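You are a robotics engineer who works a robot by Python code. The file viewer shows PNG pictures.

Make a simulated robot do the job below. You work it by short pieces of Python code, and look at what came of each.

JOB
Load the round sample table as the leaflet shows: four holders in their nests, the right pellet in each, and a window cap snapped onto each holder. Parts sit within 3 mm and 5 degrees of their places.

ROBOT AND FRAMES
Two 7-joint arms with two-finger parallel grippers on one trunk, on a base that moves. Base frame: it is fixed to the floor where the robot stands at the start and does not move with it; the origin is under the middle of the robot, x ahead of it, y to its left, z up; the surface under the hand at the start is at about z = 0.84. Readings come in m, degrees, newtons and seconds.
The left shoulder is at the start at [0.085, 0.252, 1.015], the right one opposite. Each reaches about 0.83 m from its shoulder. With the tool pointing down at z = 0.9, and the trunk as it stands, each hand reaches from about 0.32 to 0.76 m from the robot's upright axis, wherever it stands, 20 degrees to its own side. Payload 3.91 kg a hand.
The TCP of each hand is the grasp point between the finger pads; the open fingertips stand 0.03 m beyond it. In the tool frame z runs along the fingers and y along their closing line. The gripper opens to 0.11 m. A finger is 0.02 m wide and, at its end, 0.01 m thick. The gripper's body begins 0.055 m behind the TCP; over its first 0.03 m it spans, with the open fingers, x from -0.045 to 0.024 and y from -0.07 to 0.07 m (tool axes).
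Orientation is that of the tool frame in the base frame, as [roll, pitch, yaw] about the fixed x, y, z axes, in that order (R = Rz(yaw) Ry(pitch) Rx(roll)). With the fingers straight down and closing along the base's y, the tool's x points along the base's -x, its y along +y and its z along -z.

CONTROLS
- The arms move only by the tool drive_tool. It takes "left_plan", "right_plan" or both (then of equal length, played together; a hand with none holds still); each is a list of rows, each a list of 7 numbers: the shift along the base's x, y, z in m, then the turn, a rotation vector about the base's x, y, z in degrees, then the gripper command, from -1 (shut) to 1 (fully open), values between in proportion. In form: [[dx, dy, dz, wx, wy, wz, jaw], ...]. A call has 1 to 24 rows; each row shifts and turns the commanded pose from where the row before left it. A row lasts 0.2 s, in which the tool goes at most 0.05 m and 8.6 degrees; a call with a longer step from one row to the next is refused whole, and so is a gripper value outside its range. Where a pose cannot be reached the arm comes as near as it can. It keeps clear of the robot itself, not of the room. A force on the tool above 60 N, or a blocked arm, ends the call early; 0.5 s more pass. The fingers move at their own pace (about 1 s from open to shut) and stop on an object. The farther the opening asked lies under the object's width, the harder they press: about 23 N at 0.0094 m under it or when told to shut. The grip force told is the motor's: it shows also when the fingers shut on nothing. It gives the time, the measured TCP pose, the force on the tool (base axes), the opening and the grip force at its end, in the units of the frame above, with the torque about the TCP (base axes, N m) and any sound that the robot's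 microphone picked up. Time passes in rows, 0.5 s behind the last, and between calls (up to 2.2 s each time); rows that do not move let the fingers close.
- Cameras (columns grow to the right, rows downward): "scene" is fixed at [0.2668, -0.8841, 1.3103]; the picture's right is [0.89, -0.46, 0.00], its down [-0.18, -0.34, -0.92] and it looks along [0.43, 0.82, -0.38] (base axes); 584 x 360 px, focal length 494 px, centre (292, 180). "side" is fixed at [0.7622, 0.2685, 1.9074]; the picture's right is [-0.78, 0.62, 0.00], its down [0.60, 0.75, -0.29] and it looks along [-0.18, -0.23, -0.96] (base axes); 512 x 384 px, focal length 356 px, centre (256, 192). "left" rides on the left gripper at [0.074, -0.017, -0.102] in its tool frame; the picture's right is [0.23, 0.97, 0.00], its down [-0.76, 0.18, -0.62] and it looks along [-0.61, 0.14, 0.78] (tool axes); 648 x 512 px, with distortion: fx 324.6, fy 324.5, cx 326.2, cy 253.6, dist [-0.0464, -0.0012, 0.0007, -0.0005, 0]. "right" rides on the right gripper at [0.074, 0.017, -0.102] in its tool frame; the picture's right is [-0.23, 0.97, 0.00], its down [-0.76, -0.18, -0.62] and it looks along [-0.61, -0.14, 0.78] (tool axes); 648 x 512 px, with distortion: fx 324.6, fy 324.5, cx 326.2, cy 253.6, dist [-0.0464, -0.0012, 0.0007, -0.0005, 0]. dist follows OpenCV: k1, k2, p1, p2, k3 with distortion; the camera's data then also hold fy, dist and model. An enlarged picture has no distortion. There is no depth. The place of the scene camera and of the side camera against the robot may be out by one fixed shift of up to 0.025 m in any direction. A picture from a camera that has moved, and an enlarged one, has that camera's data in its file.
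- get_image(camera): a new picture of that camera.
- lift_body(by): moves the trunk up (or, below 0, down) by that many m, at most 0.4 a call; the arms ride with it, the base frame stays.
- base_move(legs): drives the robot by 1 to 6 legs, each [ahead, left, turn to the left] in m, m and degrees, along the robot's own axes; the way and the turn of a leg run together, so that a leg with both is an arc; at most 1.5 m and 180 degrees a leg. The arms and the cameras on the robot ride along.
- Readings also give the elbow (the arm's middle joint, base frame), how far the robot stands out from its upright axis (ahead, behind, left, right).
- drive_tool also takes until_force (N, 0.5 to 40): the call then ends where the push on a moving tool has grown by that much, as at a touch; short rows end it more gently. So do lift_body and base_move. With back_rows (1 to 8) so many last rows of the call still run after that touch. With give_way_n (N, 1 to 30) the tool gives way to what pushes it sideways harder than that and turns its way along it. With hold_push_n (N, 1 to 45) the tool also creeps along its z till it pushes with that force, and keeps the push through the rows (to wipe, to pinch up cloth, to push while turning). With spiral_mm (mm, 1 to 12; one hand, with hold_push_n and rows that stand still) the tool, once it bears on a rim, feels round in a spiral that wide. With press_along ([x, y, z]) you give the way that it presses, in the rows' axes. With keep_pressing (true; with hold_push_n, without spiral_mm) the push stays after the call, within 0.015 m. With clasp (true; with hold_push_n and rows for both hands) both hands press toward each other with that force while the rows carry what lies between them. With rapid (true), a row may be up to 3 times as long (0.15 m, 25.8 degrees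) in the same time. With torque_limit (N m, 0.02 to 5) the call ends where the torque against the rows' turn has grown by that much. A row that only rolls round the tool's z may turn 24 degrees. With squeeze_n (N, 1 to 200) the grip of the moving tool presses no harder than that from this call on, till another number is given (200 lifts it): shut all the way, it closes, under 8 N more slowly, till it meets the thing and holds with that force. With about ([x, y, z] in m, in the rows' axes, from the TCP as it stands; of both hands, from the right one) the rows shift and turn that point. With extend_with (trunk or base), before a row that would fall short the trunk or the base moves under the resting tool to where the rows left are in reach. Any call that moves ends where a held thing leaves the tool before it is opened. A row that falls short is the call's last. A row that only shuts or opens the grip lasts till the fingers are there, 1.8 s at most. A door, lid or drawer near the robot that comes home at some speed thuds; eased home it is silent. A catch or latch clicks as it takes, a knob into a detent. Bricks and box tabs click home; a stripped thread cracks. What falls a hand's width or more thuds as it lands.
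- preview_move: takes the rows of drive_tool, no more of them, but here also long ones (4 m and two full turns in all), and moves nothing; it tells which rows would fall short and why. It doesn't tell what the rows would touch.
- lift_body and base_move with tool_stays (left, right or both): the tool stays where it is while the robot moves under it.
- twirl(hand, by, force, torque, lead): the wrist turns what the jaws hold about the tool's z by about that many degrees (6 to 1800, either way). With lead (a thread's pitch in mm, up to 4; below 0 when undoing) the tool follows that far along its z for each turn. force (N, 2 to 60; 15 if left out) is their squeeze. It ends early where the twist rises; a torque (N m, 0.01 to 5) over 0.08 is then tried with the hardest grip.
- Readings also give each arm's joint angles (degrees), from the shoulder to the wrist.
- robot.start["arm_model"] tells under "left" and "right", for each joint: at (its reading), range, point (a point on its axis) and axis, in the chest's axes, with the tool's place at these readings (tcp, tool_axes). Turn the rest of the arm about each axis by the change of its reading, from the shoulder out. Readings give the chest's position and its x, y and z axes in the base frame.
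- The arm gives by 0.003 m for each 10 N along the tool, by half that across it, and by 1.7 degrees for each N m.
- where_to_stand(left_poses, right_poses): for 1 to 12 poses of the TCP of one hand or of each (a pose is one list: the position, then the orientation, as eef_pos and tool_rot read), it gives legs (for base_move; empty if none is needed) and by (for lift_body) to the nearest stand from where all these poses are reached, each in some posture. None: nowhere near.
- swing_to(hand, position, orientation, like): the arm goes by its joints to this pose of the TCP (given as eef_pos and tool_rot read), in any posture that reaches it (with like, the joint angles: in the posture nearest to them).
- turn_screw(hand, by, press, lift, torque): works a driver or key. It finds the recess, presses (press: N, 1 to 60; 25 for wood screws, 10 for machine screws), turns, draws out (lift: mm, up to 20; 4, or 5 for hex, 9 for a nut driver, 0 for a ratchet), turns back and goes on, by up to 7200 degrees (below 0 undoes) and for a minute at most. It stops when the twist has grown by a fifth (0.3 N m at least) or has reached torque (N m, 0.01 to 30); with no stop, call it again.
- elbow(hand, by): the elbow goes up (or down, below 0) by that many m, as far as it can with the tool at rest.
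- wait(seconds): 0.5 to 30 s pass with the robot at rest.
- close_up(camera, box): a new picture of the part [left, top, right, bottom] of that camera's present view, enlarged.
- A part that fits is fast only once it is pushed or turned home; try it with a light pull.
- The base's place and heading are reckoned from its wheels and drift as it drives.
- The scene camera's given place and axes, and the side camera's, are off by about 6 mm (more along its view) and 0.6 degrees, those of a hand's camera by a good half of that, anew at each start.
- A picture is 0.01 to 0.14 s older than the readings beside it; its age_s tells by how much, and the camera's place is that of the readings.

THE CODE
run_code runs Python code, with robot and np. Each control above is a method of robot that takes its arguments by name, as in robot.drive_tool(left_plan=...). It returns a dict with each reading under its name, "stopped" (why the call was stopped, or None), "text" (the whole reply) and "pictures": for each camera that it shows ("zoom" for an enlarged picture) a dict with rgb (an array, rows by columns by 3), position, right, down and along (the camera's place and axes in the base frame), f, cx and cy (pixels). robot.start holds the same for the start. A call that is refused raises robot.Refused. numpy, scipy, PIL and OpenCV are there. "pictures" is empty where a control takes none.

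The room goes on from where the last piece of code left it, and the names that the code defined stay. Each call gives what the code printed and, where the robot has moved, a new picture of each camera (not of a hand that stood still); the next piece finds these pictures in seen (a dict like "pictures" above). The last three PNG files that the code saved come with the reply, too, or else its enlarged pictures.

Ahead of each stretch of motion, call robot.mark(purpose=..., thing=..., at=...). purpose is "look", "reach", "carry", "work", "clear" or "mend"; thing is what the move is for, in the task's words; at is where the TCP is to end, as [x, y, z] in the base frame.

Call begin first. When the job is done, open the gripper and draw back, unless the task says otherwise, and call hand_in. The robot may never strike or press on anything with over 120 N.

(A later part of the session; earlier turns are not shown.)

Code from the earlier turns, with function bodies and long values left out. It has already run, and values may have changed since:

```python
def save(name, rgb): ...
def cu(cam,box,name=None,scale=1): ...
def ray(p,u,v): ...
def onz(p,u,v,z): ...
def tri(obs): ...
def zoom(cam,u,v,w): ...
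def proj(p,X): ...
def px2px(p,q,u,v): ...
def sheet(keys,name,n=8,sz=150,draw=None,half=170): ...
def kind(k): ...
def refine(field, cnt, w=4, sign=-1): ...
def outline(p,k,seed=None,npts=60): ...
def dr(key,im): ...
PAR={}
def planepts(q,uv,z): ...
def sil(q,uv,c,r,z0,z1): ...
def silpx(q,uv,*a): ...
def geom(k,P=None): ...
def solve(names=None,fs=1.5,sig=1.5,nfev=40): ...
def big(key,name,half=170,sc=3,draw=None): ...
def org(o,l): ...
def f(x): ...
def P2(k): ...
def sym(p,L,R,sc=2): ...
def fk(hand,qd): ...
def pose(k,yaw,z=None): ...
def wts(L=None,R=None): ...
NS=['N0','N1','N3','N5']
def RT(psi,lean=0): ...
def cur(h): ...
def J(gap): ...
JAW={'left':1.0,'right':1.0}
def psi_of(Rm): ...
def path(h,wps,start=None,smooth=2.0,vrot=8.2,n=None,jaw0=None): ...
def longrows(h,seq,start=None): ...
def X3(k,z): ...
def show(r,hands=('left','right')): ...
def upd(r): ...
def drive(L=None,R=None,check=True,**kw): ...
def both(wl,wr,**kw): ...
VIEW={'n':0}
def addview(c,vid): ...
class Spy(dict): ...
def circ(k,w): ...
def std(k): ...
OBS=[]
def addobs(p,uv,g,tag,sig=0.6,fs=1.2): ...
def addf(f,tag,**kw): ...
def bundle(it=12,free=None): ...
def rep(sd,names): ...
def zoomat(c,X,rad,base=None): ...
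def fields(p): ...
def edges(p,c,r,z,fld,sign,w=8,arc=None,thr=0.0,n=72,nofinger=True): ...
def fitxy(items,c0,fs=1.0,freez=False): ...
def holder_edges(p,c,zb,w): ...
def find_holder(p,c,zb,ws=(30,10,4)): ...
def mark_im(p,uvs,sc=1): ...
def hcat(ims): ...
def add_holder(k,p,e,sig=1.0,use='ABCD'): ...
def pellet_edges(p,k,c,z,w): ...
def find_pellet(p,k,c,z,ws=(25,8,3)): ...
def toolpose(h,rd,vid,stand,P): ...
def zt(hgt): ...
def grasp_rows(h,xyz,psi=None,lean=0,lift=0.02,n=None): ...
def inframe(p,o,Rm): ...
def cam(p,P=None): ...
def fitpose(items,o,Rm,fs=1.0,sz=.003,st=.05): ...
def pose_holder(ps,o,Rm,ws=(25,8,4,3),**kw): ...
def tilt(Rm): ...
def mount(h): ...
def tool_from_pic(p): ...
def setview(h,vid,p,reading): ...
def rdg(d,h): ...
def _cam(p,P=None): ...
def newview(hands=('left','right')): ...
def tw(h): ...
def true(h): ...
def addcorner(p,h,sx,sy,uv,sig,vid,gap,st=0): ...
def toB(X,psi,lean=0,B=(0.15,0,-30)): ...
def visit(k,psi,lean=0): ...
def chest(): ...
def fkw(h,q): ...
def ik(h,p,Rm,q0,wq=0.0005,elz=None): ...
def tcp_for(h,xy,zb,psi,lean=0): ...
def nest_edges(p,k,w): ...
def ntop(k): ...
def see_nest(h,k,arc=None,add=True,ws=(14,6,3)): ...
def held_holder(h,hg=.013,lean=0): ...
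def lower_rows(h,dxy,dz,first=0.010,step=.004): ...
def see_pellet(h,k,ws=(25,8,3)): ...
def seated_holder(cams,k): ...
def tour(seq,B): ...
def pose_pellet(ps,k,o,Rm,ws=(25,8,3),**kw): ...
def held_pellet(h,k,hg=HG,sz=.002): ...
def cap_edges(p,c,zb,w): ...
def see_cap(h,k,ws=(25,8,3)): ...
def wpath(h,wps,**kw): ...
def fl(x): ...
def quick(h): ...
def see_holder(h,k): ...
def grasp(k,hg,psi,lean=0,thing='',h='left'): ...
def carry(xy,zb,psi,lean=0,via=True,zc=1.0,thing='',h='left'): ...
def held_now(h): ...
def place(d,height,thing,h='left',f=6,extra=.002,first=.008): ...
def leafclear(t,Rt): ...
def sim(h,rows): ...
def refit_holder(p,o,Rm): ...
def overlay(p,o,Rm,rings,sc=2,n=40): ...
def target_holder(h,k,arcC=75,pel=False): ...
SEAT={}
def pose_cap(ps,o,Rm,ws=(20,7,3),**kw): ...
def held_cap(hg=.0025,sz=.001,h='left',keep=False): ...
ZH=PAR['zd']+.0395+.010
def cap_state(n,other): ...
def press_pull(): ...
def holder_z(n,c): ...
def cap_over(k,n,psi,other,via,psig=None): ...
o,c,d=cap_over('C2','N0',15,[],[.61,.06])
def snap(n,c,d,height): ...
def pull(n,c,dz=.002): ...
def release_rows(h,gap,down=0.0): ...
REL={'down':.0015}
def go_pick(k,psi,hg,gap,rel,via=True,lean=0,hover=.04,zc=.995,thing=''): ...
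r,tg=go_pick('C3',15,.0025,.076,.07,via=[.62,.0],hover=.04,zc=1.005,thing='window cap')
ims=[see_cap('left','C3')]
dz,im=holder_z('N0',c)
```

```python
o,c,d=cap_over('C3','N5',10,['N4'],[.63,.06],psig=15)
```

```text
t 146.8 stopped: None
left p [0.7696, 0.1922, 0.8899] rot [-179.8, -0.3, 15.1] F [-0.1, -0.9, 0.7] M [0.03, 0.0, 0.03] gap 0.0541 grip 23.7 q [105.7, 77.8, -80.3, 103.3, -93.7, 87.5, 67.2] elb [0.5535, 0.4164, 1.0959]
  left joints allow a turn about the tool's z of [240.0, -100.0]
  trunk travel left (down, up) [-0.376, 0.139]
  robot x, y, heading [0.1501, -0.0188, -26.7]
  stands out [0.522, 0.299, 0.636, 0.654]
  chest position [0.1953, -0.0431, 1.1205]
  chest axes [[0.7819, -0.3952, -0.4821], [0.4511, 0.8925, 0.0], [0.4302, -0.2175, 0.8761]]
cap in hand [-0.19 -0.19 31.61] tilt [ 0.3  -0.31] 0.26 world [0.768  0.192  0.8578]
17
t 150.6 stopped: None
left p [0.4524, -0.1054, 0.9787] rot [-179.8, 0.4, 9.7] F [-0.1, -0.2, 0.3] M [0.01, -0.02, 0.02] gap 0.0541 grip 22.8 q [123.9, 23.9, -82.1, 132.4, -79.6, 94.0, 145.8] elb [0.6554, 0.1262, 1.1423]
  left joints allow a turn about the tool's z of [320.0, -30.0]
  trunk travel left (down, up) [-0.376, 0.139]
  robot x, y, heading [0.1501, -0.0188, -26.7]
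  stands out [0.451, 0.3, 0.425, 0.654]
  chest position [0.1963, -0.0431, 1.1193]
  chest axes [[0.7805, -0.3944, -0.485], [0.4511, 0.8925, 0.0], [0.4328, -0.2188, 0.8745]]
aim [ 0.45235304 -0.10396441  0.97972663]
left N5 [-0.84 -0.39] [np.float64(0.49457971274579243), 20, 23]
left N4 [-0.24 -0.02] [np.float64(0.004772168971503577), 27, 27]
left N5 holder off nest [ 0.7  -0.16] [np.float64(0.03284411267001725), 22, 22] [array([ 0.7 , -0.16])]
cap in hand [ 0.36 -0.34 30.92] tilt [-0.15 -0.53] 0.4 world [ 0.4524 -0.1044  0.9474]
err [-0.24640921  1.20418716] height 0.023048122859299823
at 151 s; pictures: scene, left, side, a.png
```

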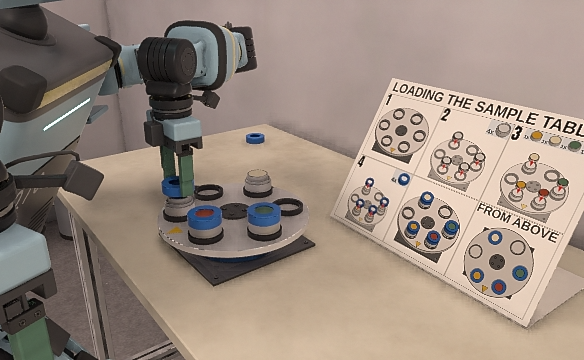

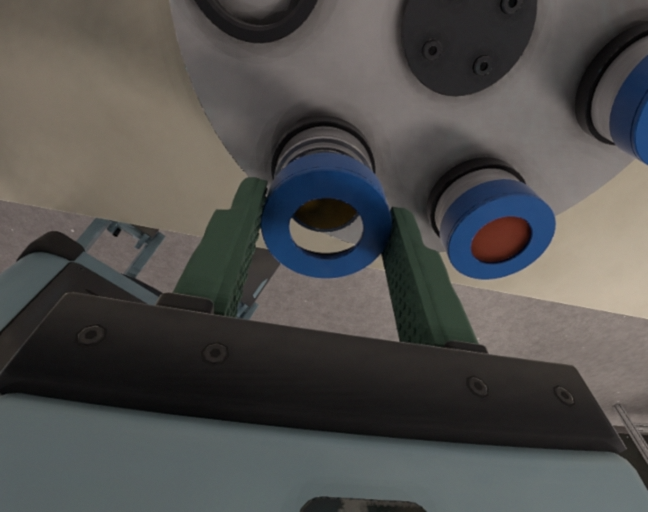

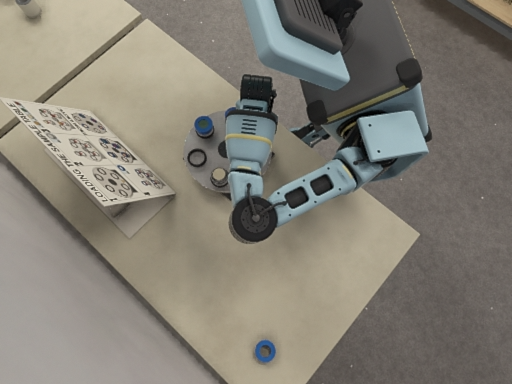

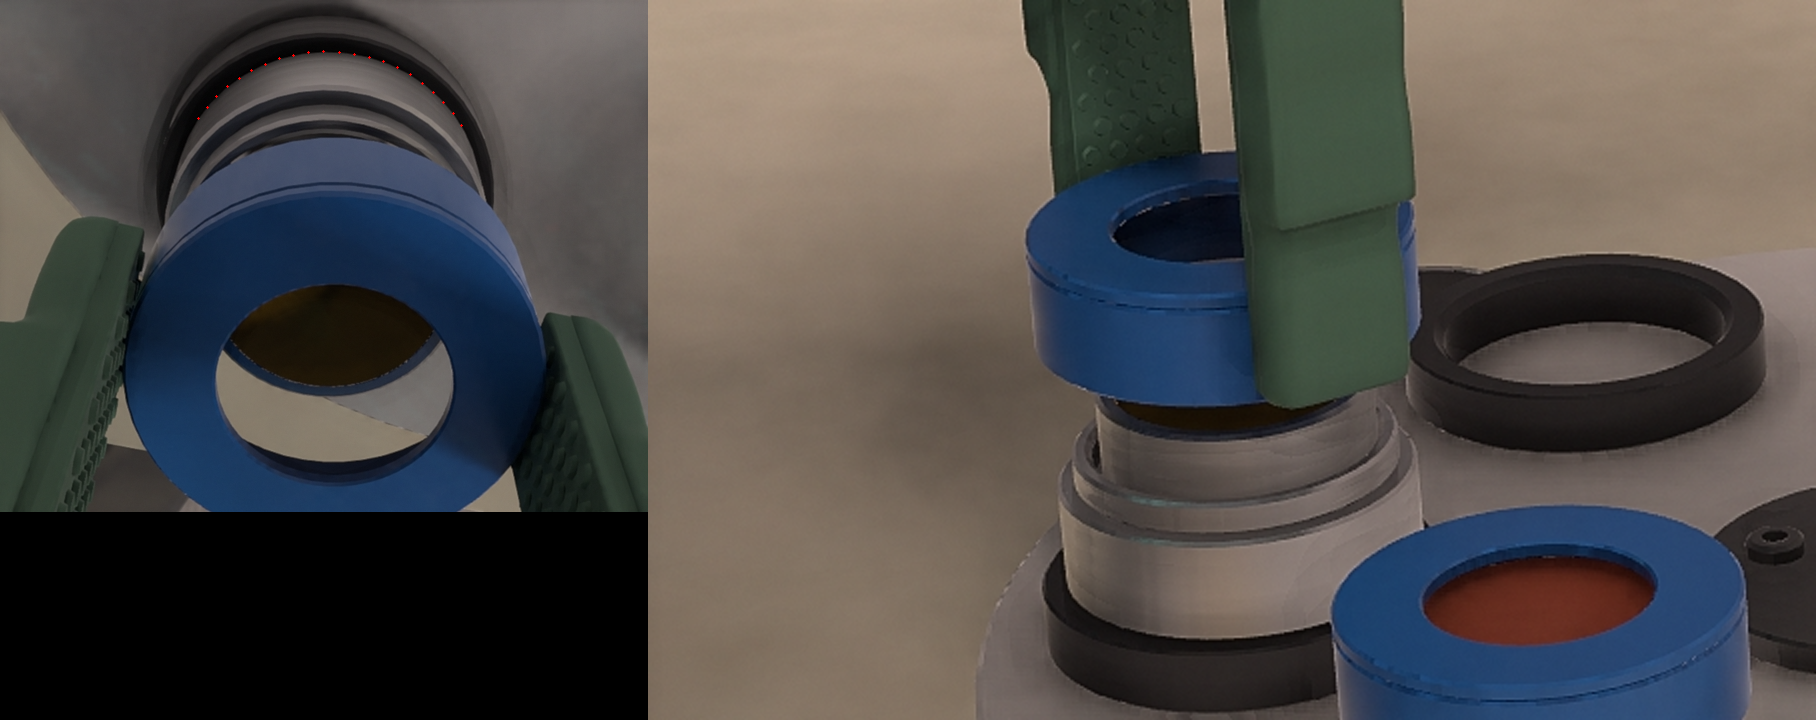

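```python
r,im=snap('N5',c,d*.95,o[2]-PAR['zd']-.025)
if 'snap' in str(r.get('heard')): r,im=pull('N5',c)
save('a.png',im)
```

```text
t 153.2 stopped: stopped in row 9 (left hand): the force on the tool changed by as much as was asked; the commanded pose now lies on the row's line, as far along as the tool got
left p [0.4529, -0.104, 0.9552] rot [180.0, 0.1, 9.8] F [0.2, -0.9, 0.3] M [0.01, -0.02, -0.04] gap 0.0541 grip 22.9 q [122.1, 24.1, -85.5, 133.5, -83.8, 92.1, 146.3] elb [0.6552, 0.1311, 1.1313]
  left joints allow a turn about the tool's z of [320.0, -30.0]
  trunk travel left (down, up) [-0.376, 0.138]
  robot x, y, heading [0.1501, -0.0188, -26.7]
  stands out [0.449, 0.299, 0.425, 0.654]
  chest position [0.1955, -0.0434, 1.1209]
  chest axes [[0.7814, -0.395, -0.4831], [0.4511, 0.8925, 0.0], [0.4312, -0.2179, 0.8756]]
  heard snap
  stopped in row 9 (left hand) the force on the tool changed by as much as was asked; the commanded pose now lies on the row's line, as far along as the tool got
N5 holder raised mm -0.18; cap bottom above holder bottom mm 25.94 18 13
t 153.9 stopped: None
left p [0.4525, -0.103, 0.9585] rot [180.0, 0.2, 9.8] F [-0.7, 0.4, -2.3] M [0.01, 0.02, -0.03] gap 0.0541 grip 22.8 q [122.2, 24.1, -85.3, 133.5, -83.5, 92.2, 146.2] elb [0.6563, 0.1313, 1.1303]
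  left_mean force [0.03, 0.04, -2.37]
  right_mean force [0.03, 0.17, -0.54]
  left joints allow a turn about the tool's z of [320.0, -30.0]
  trunk travel left (down, up) [-0.376, 0.138]
  robot x, y, heading [0.1501, -0.0188, -26.7]
  stands out [0.449, 0.299, 0.425, 0.654]
  chest position [0.1956, -0.0435, 1.1209]
  chest axes [[0.7814, -0.3949, -0.4832], [0.4511, 0.8925, 0.0], [0.4313, -0.2179, 0.8755]]
N5 holder raised mm 1.19; cap bottom above holder bottom mm 25.87 18 13
at 154 s; pictures: scene, left, side, a.png
```

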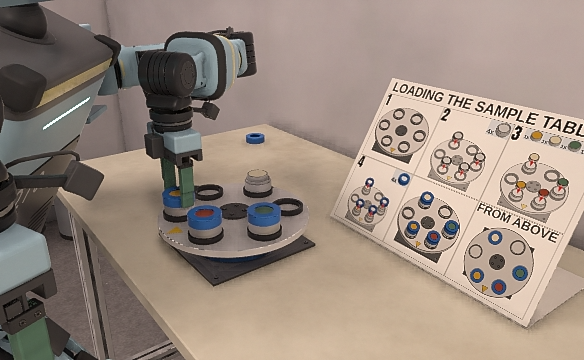

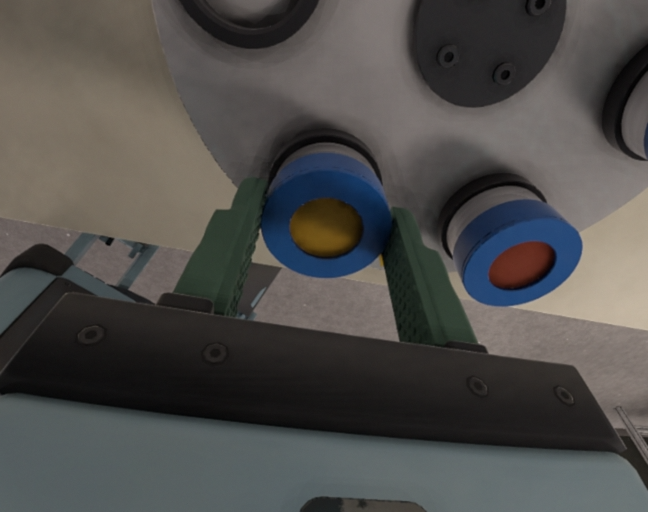

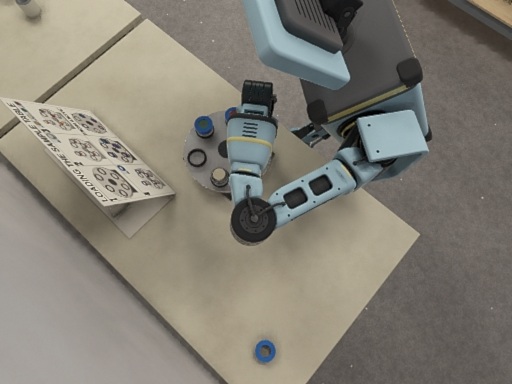

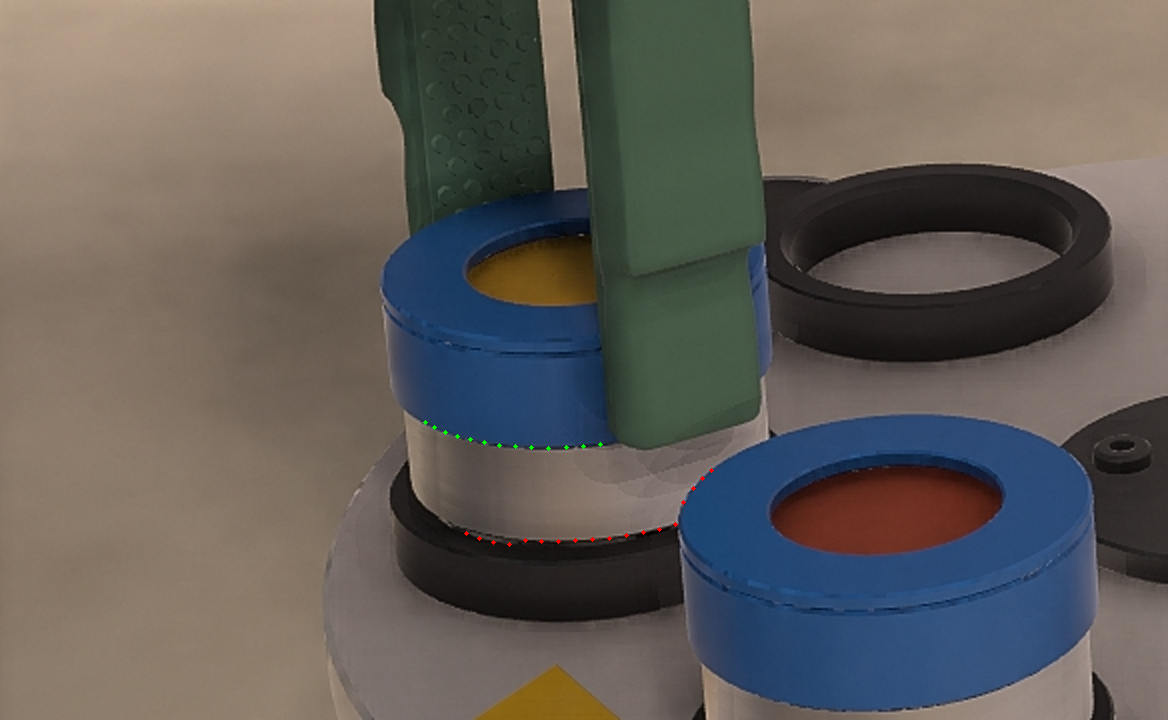

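```python
REL['down']=.0018
r,tg=go_pick('C4',30,.0025,.076,.07,via=[.62,.07],hover=.04,zc=1.003,thing='window cap');newview()
ims=[see_cap('left','C4')];quick('left');print(tw('left')[0],tg)
dz,im=holder_z('N5',c);save('a.png',hcat([ims[0],im]))
```

```text
22
t 158.9 stopped: None
left p [0.8124, 0.3785, 0.9133] rot [179.7, 0.1, 30.2] F [-0.3, 0.6, 0.5] M [-0.01, 0.04, -0.02] gap 0.0754 grip 0.1 q [104.3, 87.8, -76.0, 80.2, -90.3, 89.1, 49.4] elb [0.5111, 0.4519, 1.1092]
  left joints allow a turn about the tool's z of [220.0, -120.0]
  trunk travel left (down, up) [-0.376, 0.138]
  robot x, y, heading [0.1501, -0.0188, -26.7]
  stands out [0.472, 0.299, 0.75, 0.654]
  chest position [0.1956, -0.0434, 1.1207]
  chest axes [[0.7813, -0.3949, -0.4834], [0.4511, 0.8925, 0.0], [0.4314, -0.218, 0.8754]]
left C4 [0.6  1.54] [np.float64(0.27860642981774086), 58, 60]
[0.81082936 0.37731529 0.91348931] [0.81072849 0.37798811 0.91265513]
N5 holder raised mm -0.15; cap bottom above holder bottom mm 25.98 18 24
at 159 s; pictures: scene, left, side, a.png
```

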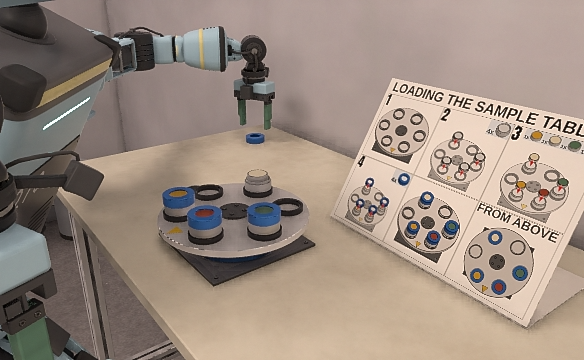

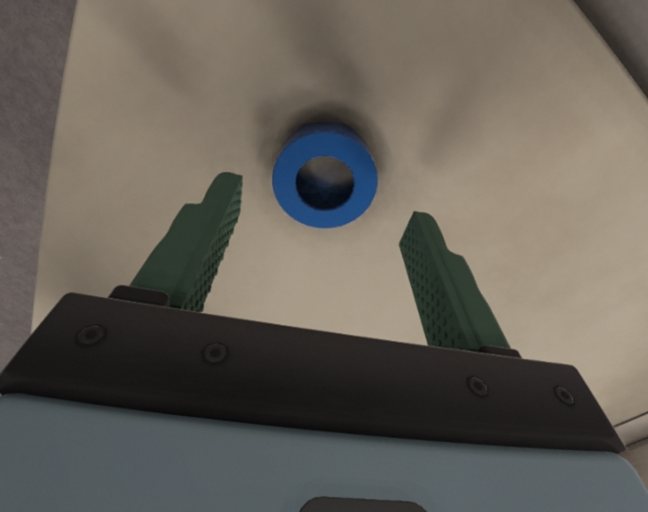

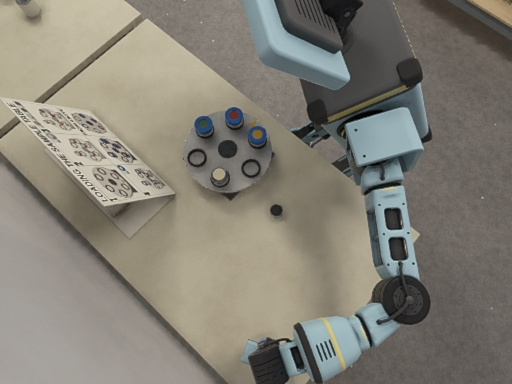

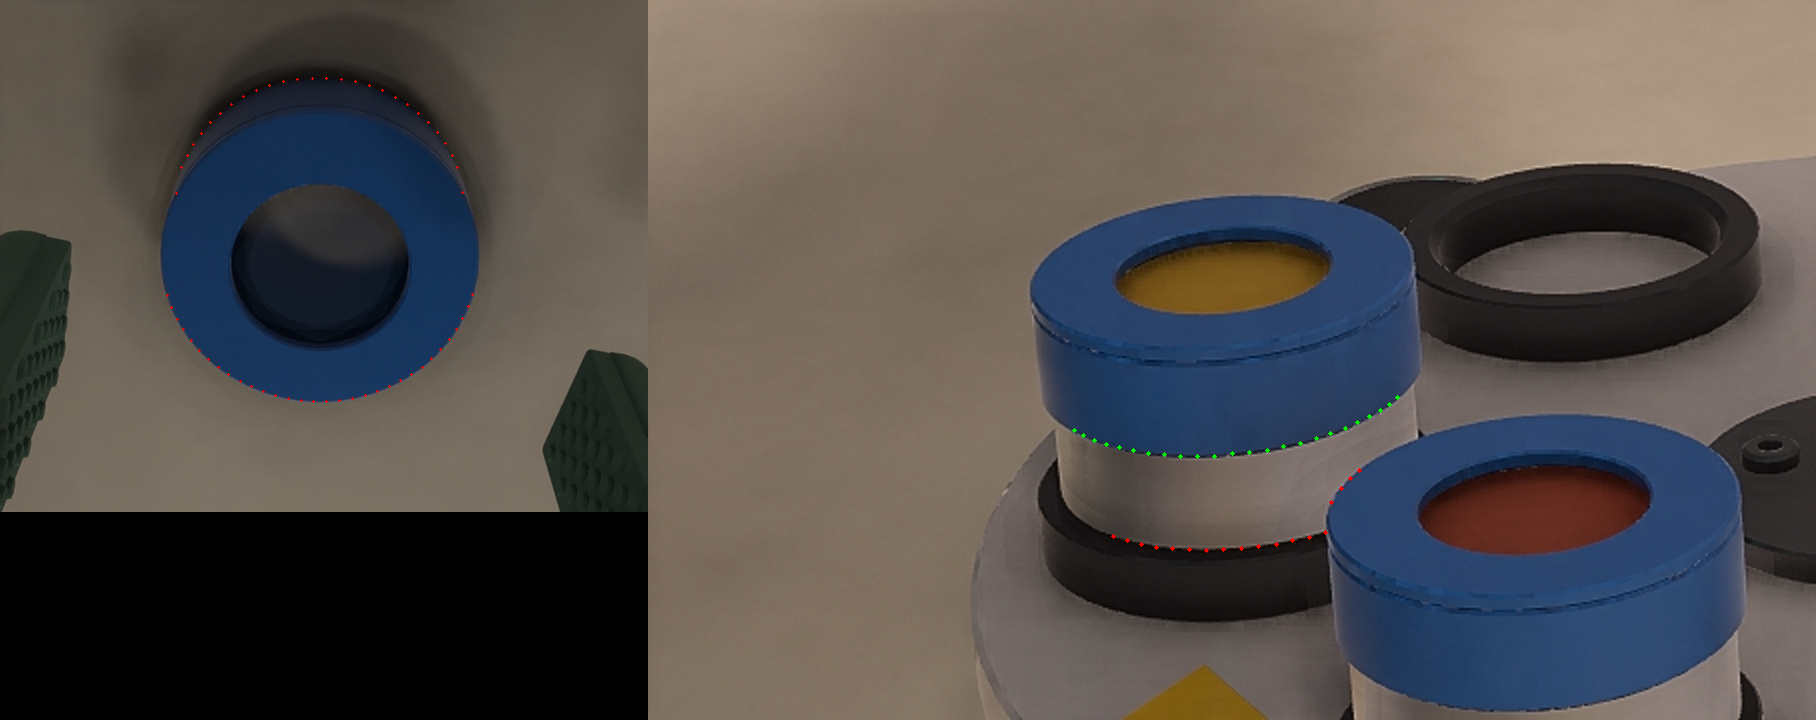

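```python
o,c,d=cap_over('C4','N3',25,['N2','N4'],[.70,.12],psig=30)
```

```text
t 161.4 stopped: None
left p [0.8102, 0.3798, 0.8899] rot [-179.6, -0.2, 30.0] F [-0.2, -0.4, -0.5] M [-0.02, -0.05, -0.01] gap 0.0544 grip 23.1 q [100.9, 87.8, -76.7, 80.5, -90.2, 85.5, 49.4] elb [0.5106, 0.4507, 1.1047]
  left joints allow a turn about the tool's z of [220.0, -120.0]
  trunk travel left (down, up) [-0.376, 0.139]
  robot x, y, heading [0.1501, -0.0188, -26.7]
  stands out [0.47, 0.299, 0.749, 0.654]
  chest position [0.1955, -0.0435, 1.1207]
  chest axes [[0.7814, -0.3949, -0.4833], [0.4511, 0.8925, 0.0001], [0.4313, -0.218, 0.8755]]
cap in hand [ 0.46 -0.1  32.23] tilt [0.19 0.09] 0.23 world [0.8101 0.3801 0.8574]
19
t 165.6 stopped: None
left p [0.6181, -0.0784, 0.9811] rot [179.9, 0.3, 24.8] F [-0.3, 0.2, 0.4] M [0.04, -0.01, 0.02] gap 0.0544 grip 22.6 q [117.1, 40.3, -77.5, 115.7, -85.9, 100.5, 127.4] elb [0.654, 0.2255, 1.1123]
  left joints allow a turn about the tool's z of [300.0, -40.0]
  trunk travel left (down, up) [-0.376, 0.139]
  robot x, y, heading [0.1501, -0.0188, -26.7]
  stands out [0.504, 0.299, 0.514, 0.654]
  chest position [0.1956, -0.0416, 1.1216]
  chest axes [[0.7821, -0.3952, -0.4819], [0.4511, 0.8925, 0.0], [0.43, -0.2174, 0.8763]]
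aim [ 0.61526007 -0.07598383  0.98033995]
left N3 [-0.37  0.67] [np.float64(0.6642857183800204), 18, 20]
left N2 [0.25 1.27] [np.float64(0.23653411950931216), 33, 33]
left N4 [0.96 0.45] [np.float64(0.24823345309799583), 30, 30]
left N3 holder off nest [0.86 0.25] [np.float64(0.012885052884920659), 22, 22] [array([0.86, 0.25])]
cap in hand [ 0.9  -0.32 31.26] tilt [ 0.54 -0.19] 0.41 world [ 0.6174 -0.078   0.9504]
err [-1.50970613  2.56156023] height 0.025785863922126694
at 166 s; pictures: scene, left, side, a.png
```

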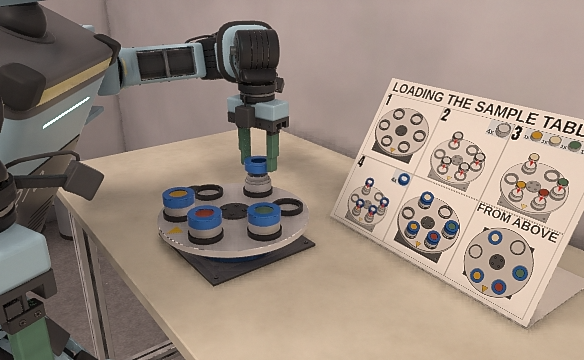

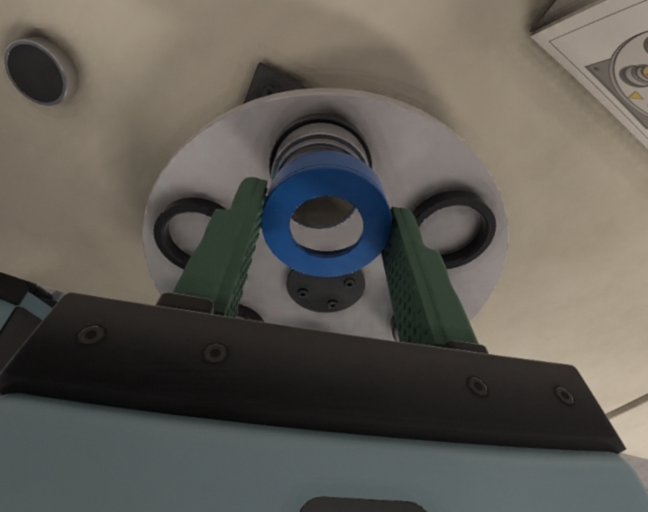

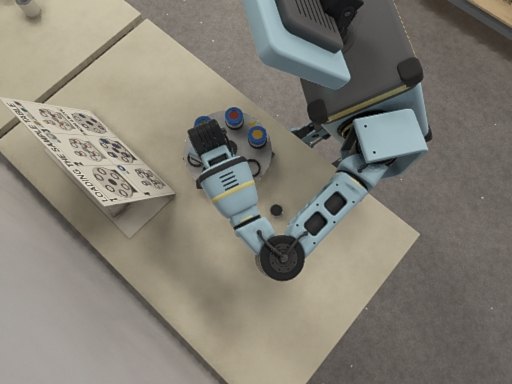

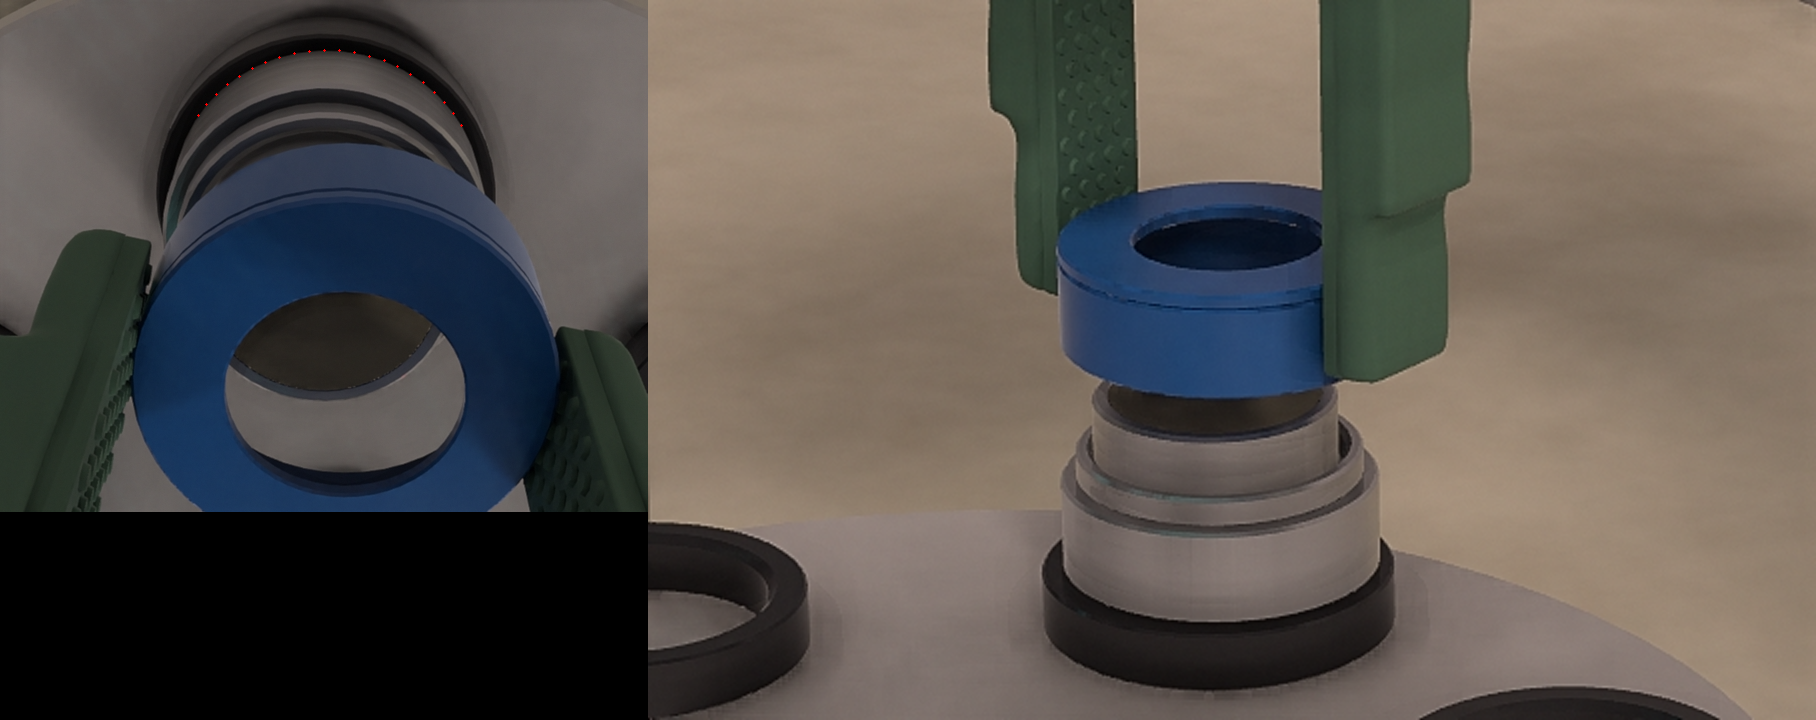

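```python
r,im=snap('N3',c,d*.95,o[2]-PAR['zd']-.025)
if 'snap' in str(r.get('heard')): r,im=pull('N3',c)
save('a.png',im)
```

```text
t 168.0 stopped: stopped in row 9 (left hand): the force on the tool changed by as much as was asked; the commanded pose now lies on the row's line, as far along as the tool got
left p [0.6158, -0.0755, 0.9571] rot [180.0, 0.1, 25.1] F [-0.1, -0.3, -0.6] M [0.01, -0.01, -0.01] gap 0.0543 grip 22.8 q [114.5, 41.1, -78.8, 117.3, -89.0, 98.8, 127.7] elb [0.6565, 0.2289, 1.098]
  left joints allow a turn about the tool's z of [300.0, -40.0]
  trunk travel left (down, up) [-0.377, 0.137]
  robot x, y, heading [0.1501, -0.0188, -26.7]
  stands out [0.5, 0.299, 0.517, 0.654]
  chest position [0.1955, -0.0415, 1.1215]
  chest axes [[0.7821, -0.3952, -0.4818], [0.451, 0.8925, 0.0001], [0.43, -0.2174, 0.8763]]
  heard snap
  stopped in row 9 (left hand) the force on the tool changed by as much as was asked; the commanded pose now lies on the row's line, as far along as the tool got
N3 holder raised mm 0.29; cap bottom above holder bottom mm 25.80 18 18
t 168.7 stopped: None
left p [0.6162, -0.0746, 0.957] rot [179.8, 0.3, 24.9] F [-1.3, -1.9, -3.5] M [-0.14, 0.1, -0.02] gap 0.0543 grip 22.6 q [114.5, 41.3, -78.6, 117.4, -88.8, 98.7, 127.6] elb [0.6496, 0.2305, 1.1004]
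  left_mean force [-0.68, -2.17, -2.95]
  right_mean force [-0.29, 0.08, -0.25]
  left joints allow a turn about the tool's z of [300.0, -40.0]
  trunk travel left (down, up) [-0.377, 0.137]
  robot x, y, heading [0.1501, -0.0188, -26.7]
  stands out [0.5, 0.299, 0.518, 0.654]
  chest position [0.1956, -0.0418, 1.1216]
  chest axes [[0.782, -0.3952, -0.482], [0.4511, 0.8925, 0.0002], [0.4301, -0.2176, 0.8762]]
N3 holder raised mm 1.42; cap bottom above holder bottom mm 25.66 18 18
at 169 s; pictures: scene, left, side, a.png
```

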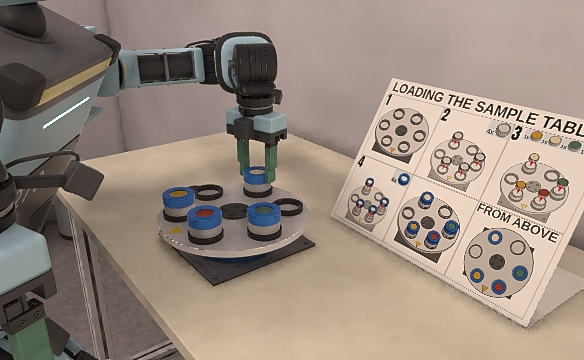

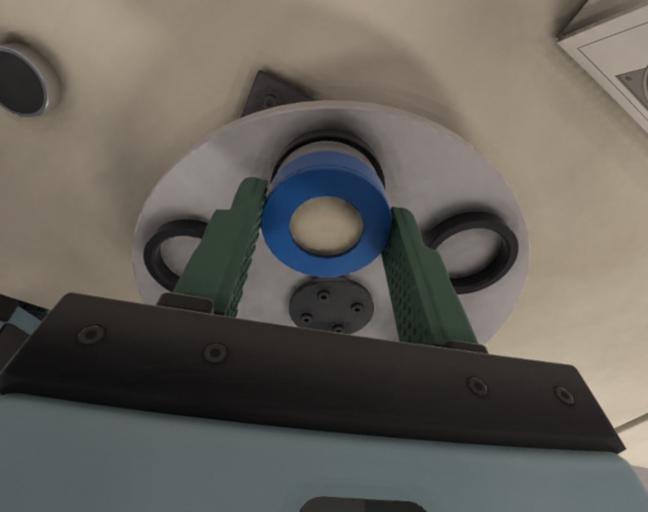

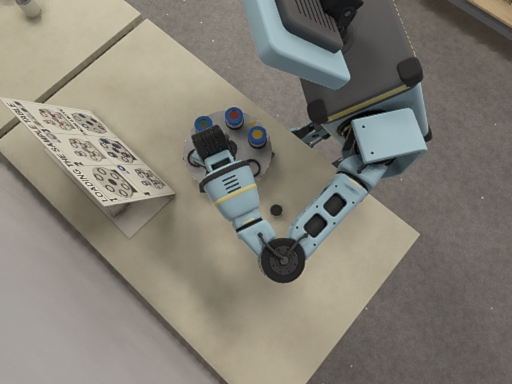

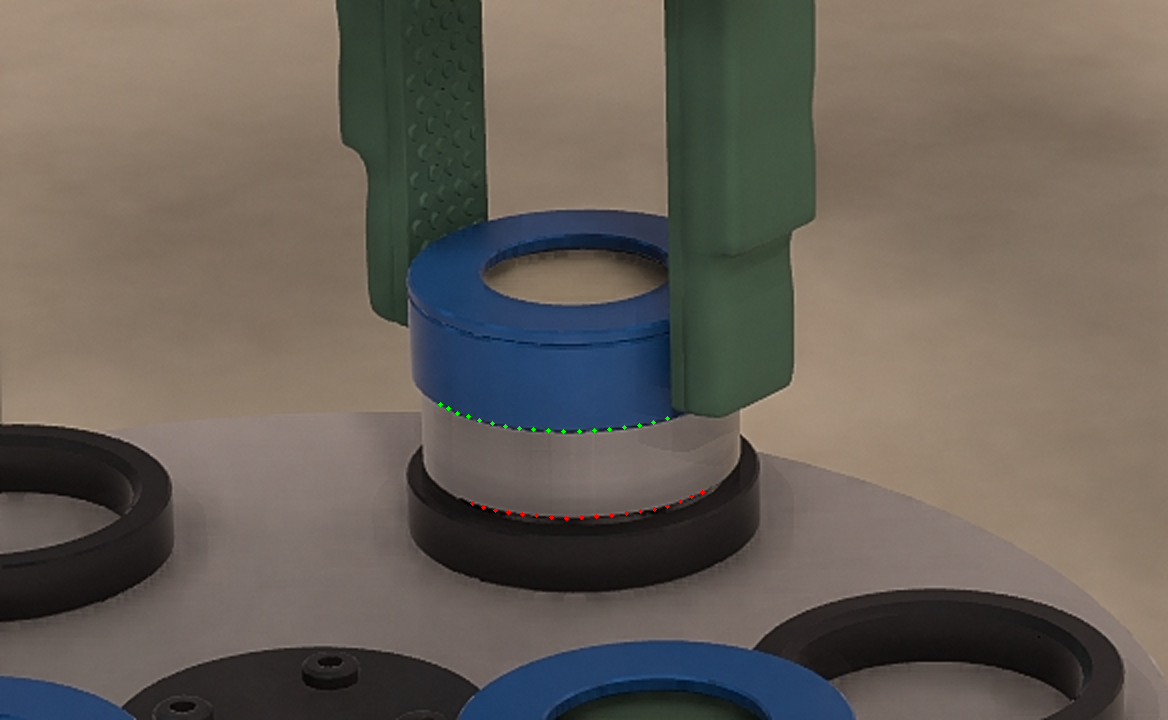

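```python
REL['down']=.002;JAW['left']=J(.07);end=np.array([.66,.22,1.05])
L=release_rows('left',.07)+wpath('left',[dict(dp=[0,0,.045],v=.022),dict(p=end,psi=15,jaw=1.0)],smooth=2.5)
robot.mark(purpose='clear',thing='window cap',at=fl(end))
r=drive(L=L);newview()
for n in NS:
    o0=np.r_[P2(n),PAR['zd']+.0256];ps=[zoomat(c_,o0+[0,0,.008],.028) for c_ in('scene','side')]
    o,R1,s,es=pose_cap(ps,o0,np.eye(3),ws=(8,4,3),sz=.003);print(n,'cap off its place mm',((o-o0)*1000).round(2),'tilt',tilt(R1),s);holder_z(n,o[:2])
for n in['N2','N4']: see_nest('side',n,add=False,ws=(6,4,3))
z=PAR['z0']+PAR['hp'];p=zoomat('side',X3('black',z),.02);print('black moved',(find_pellet(p,'black',P2('black'),z,(8,3))[0]-P2('black'))*1000)
a=cu('scene',[140,150,330,290],'a.png',2);b=cu('side',[170,95,290,205],'b.png',2);c_=cu('scene',[450,195,570,310],'c.png',1)
```

```text
t 172.2 stopped: None
left p [0.6592, 0.222, 1.0482] rot [-179.9, 0.3, 15.3] F [-0.3, -0.2, -0.3] M [-0.01, 0.01, 0.05] gap 0.1088 grip 0.1 q [115.7, 89.8, -62.5, 122.4, -76.0, 110.5, 77.2] elb [0.5012, 0.4616, 1.1267]
  left joints allow a turn about the tool's z of [250.0, -90.0]
  trunk travel left (down, up) [-0.377, 0.137]
  robot x, y, heading [0.1501, -0.0188, -26.7]
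  stands out [0.412, 0.299, 0.651, 0.654]
  chest position [0.1956, -0.0416, 1.1216]
  chest axes [[0.7821, -0.3952, -0.4819], [0.451, 0.8925, 0.0], [0.43, -0.2173, 0.8763]]
N0 cap off its place mm [0.42 0.44 0.39] tilt [-0.18 -0.02] 0.26
N0 holder raised mm 0.03; cap bottom above holder bottom mm 25.98 18 24
N1 cap off its place mm [-0.19  0.52  0.44] tilt [-0.24 -0.04] 0.27
N1 holder raised mm -0.03; cap bottom above holder bottom mm 26.04 18 24
N3 cap off its place mm [-0.17  0.88  0.36] tilt [-0.    0.09] 0.24
N3 holder raised mm 0.05; cap bottom above holder bottom mm 25.95 18 24
N5 cap off its place mm [ 0.62 -0.51  0.47] tilt [-0.42  0.06] 0.24
N5 holder raised mm 0.03; cap bottom above holder bottom mm 25.97 17 24
side N2 [0.06 0.29] [np.float64(0.2326973535359388), 54, 54]
side N4 [0.12 0.17] [np.float64(0.271595833352413), 59, 59]
black moved [0.00357248 0.00800749]
at 172 s; pictures: scene, left, side, a.png, b.png, c.png
```

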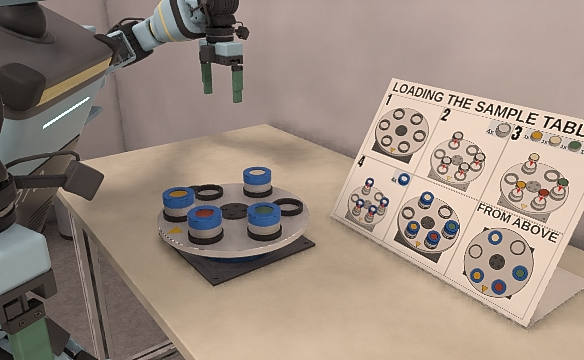

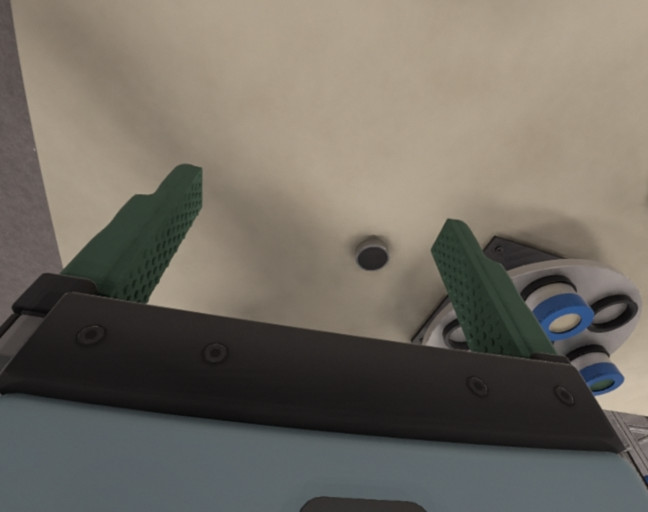

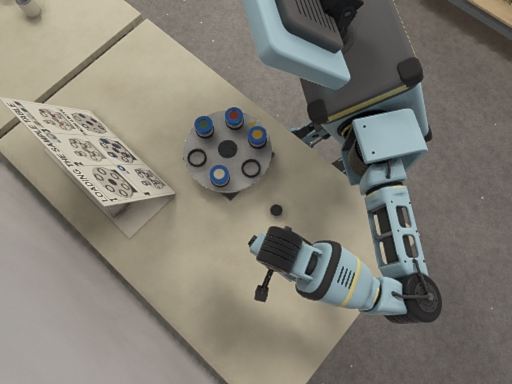

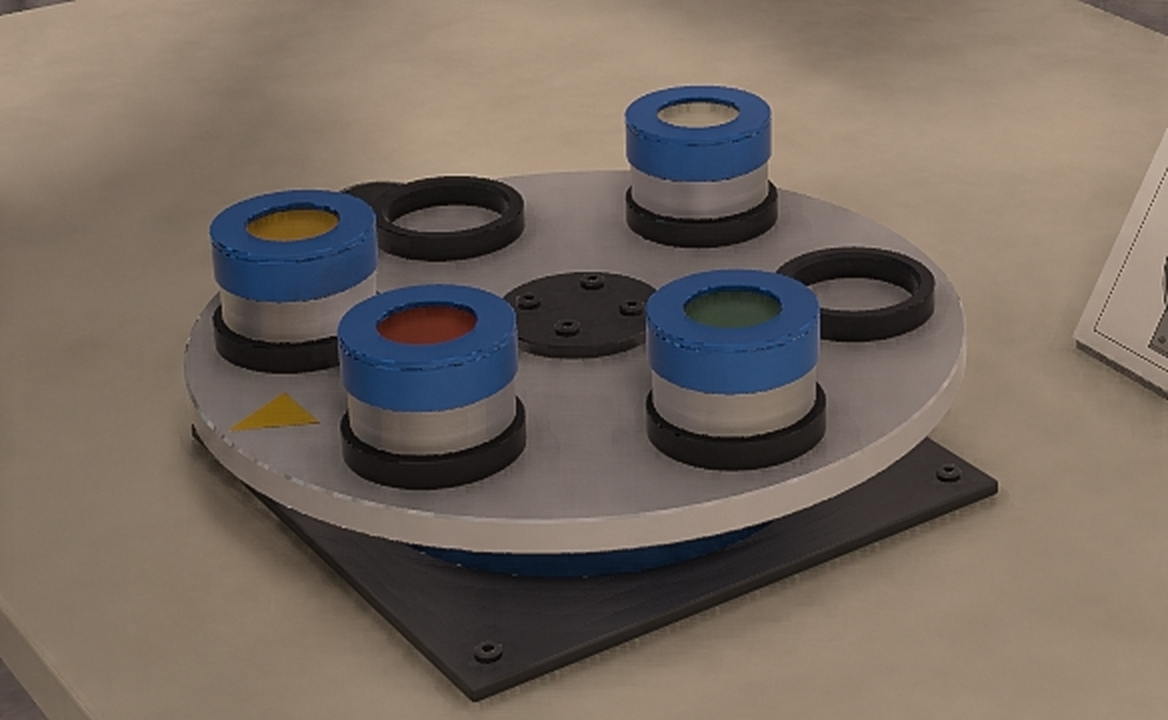

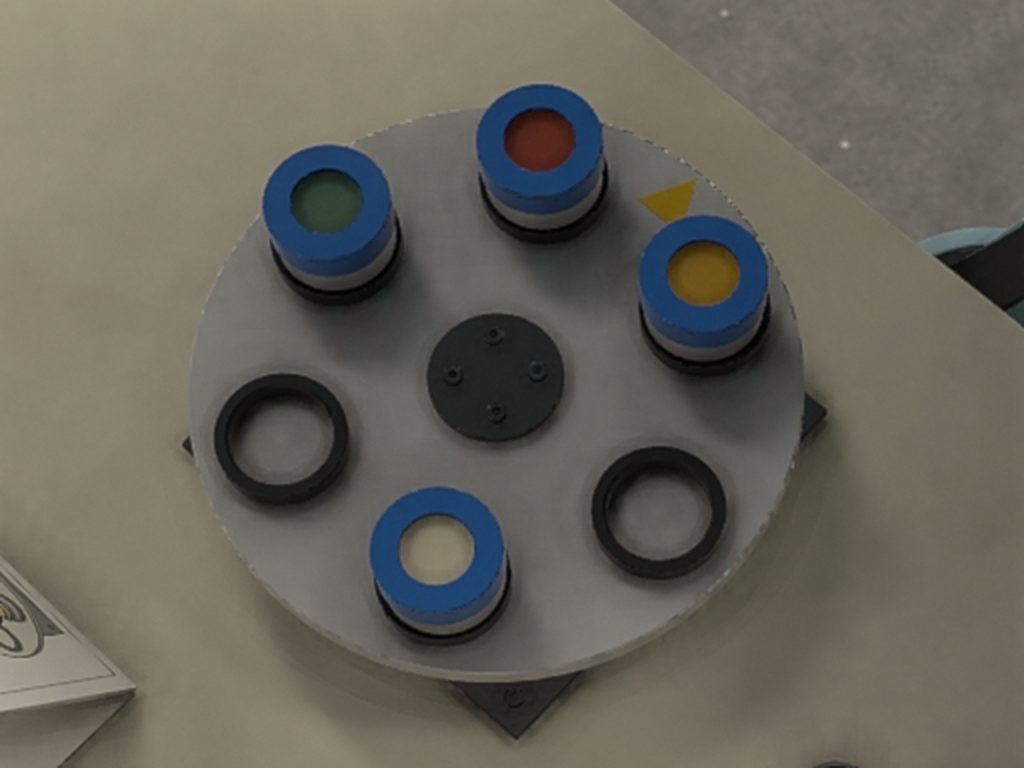

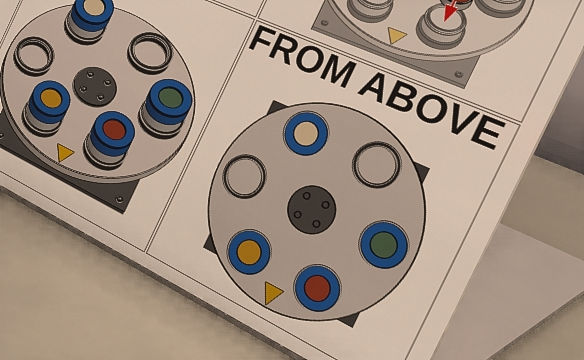

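Request:
hand_in()

```text
Handed in.
```

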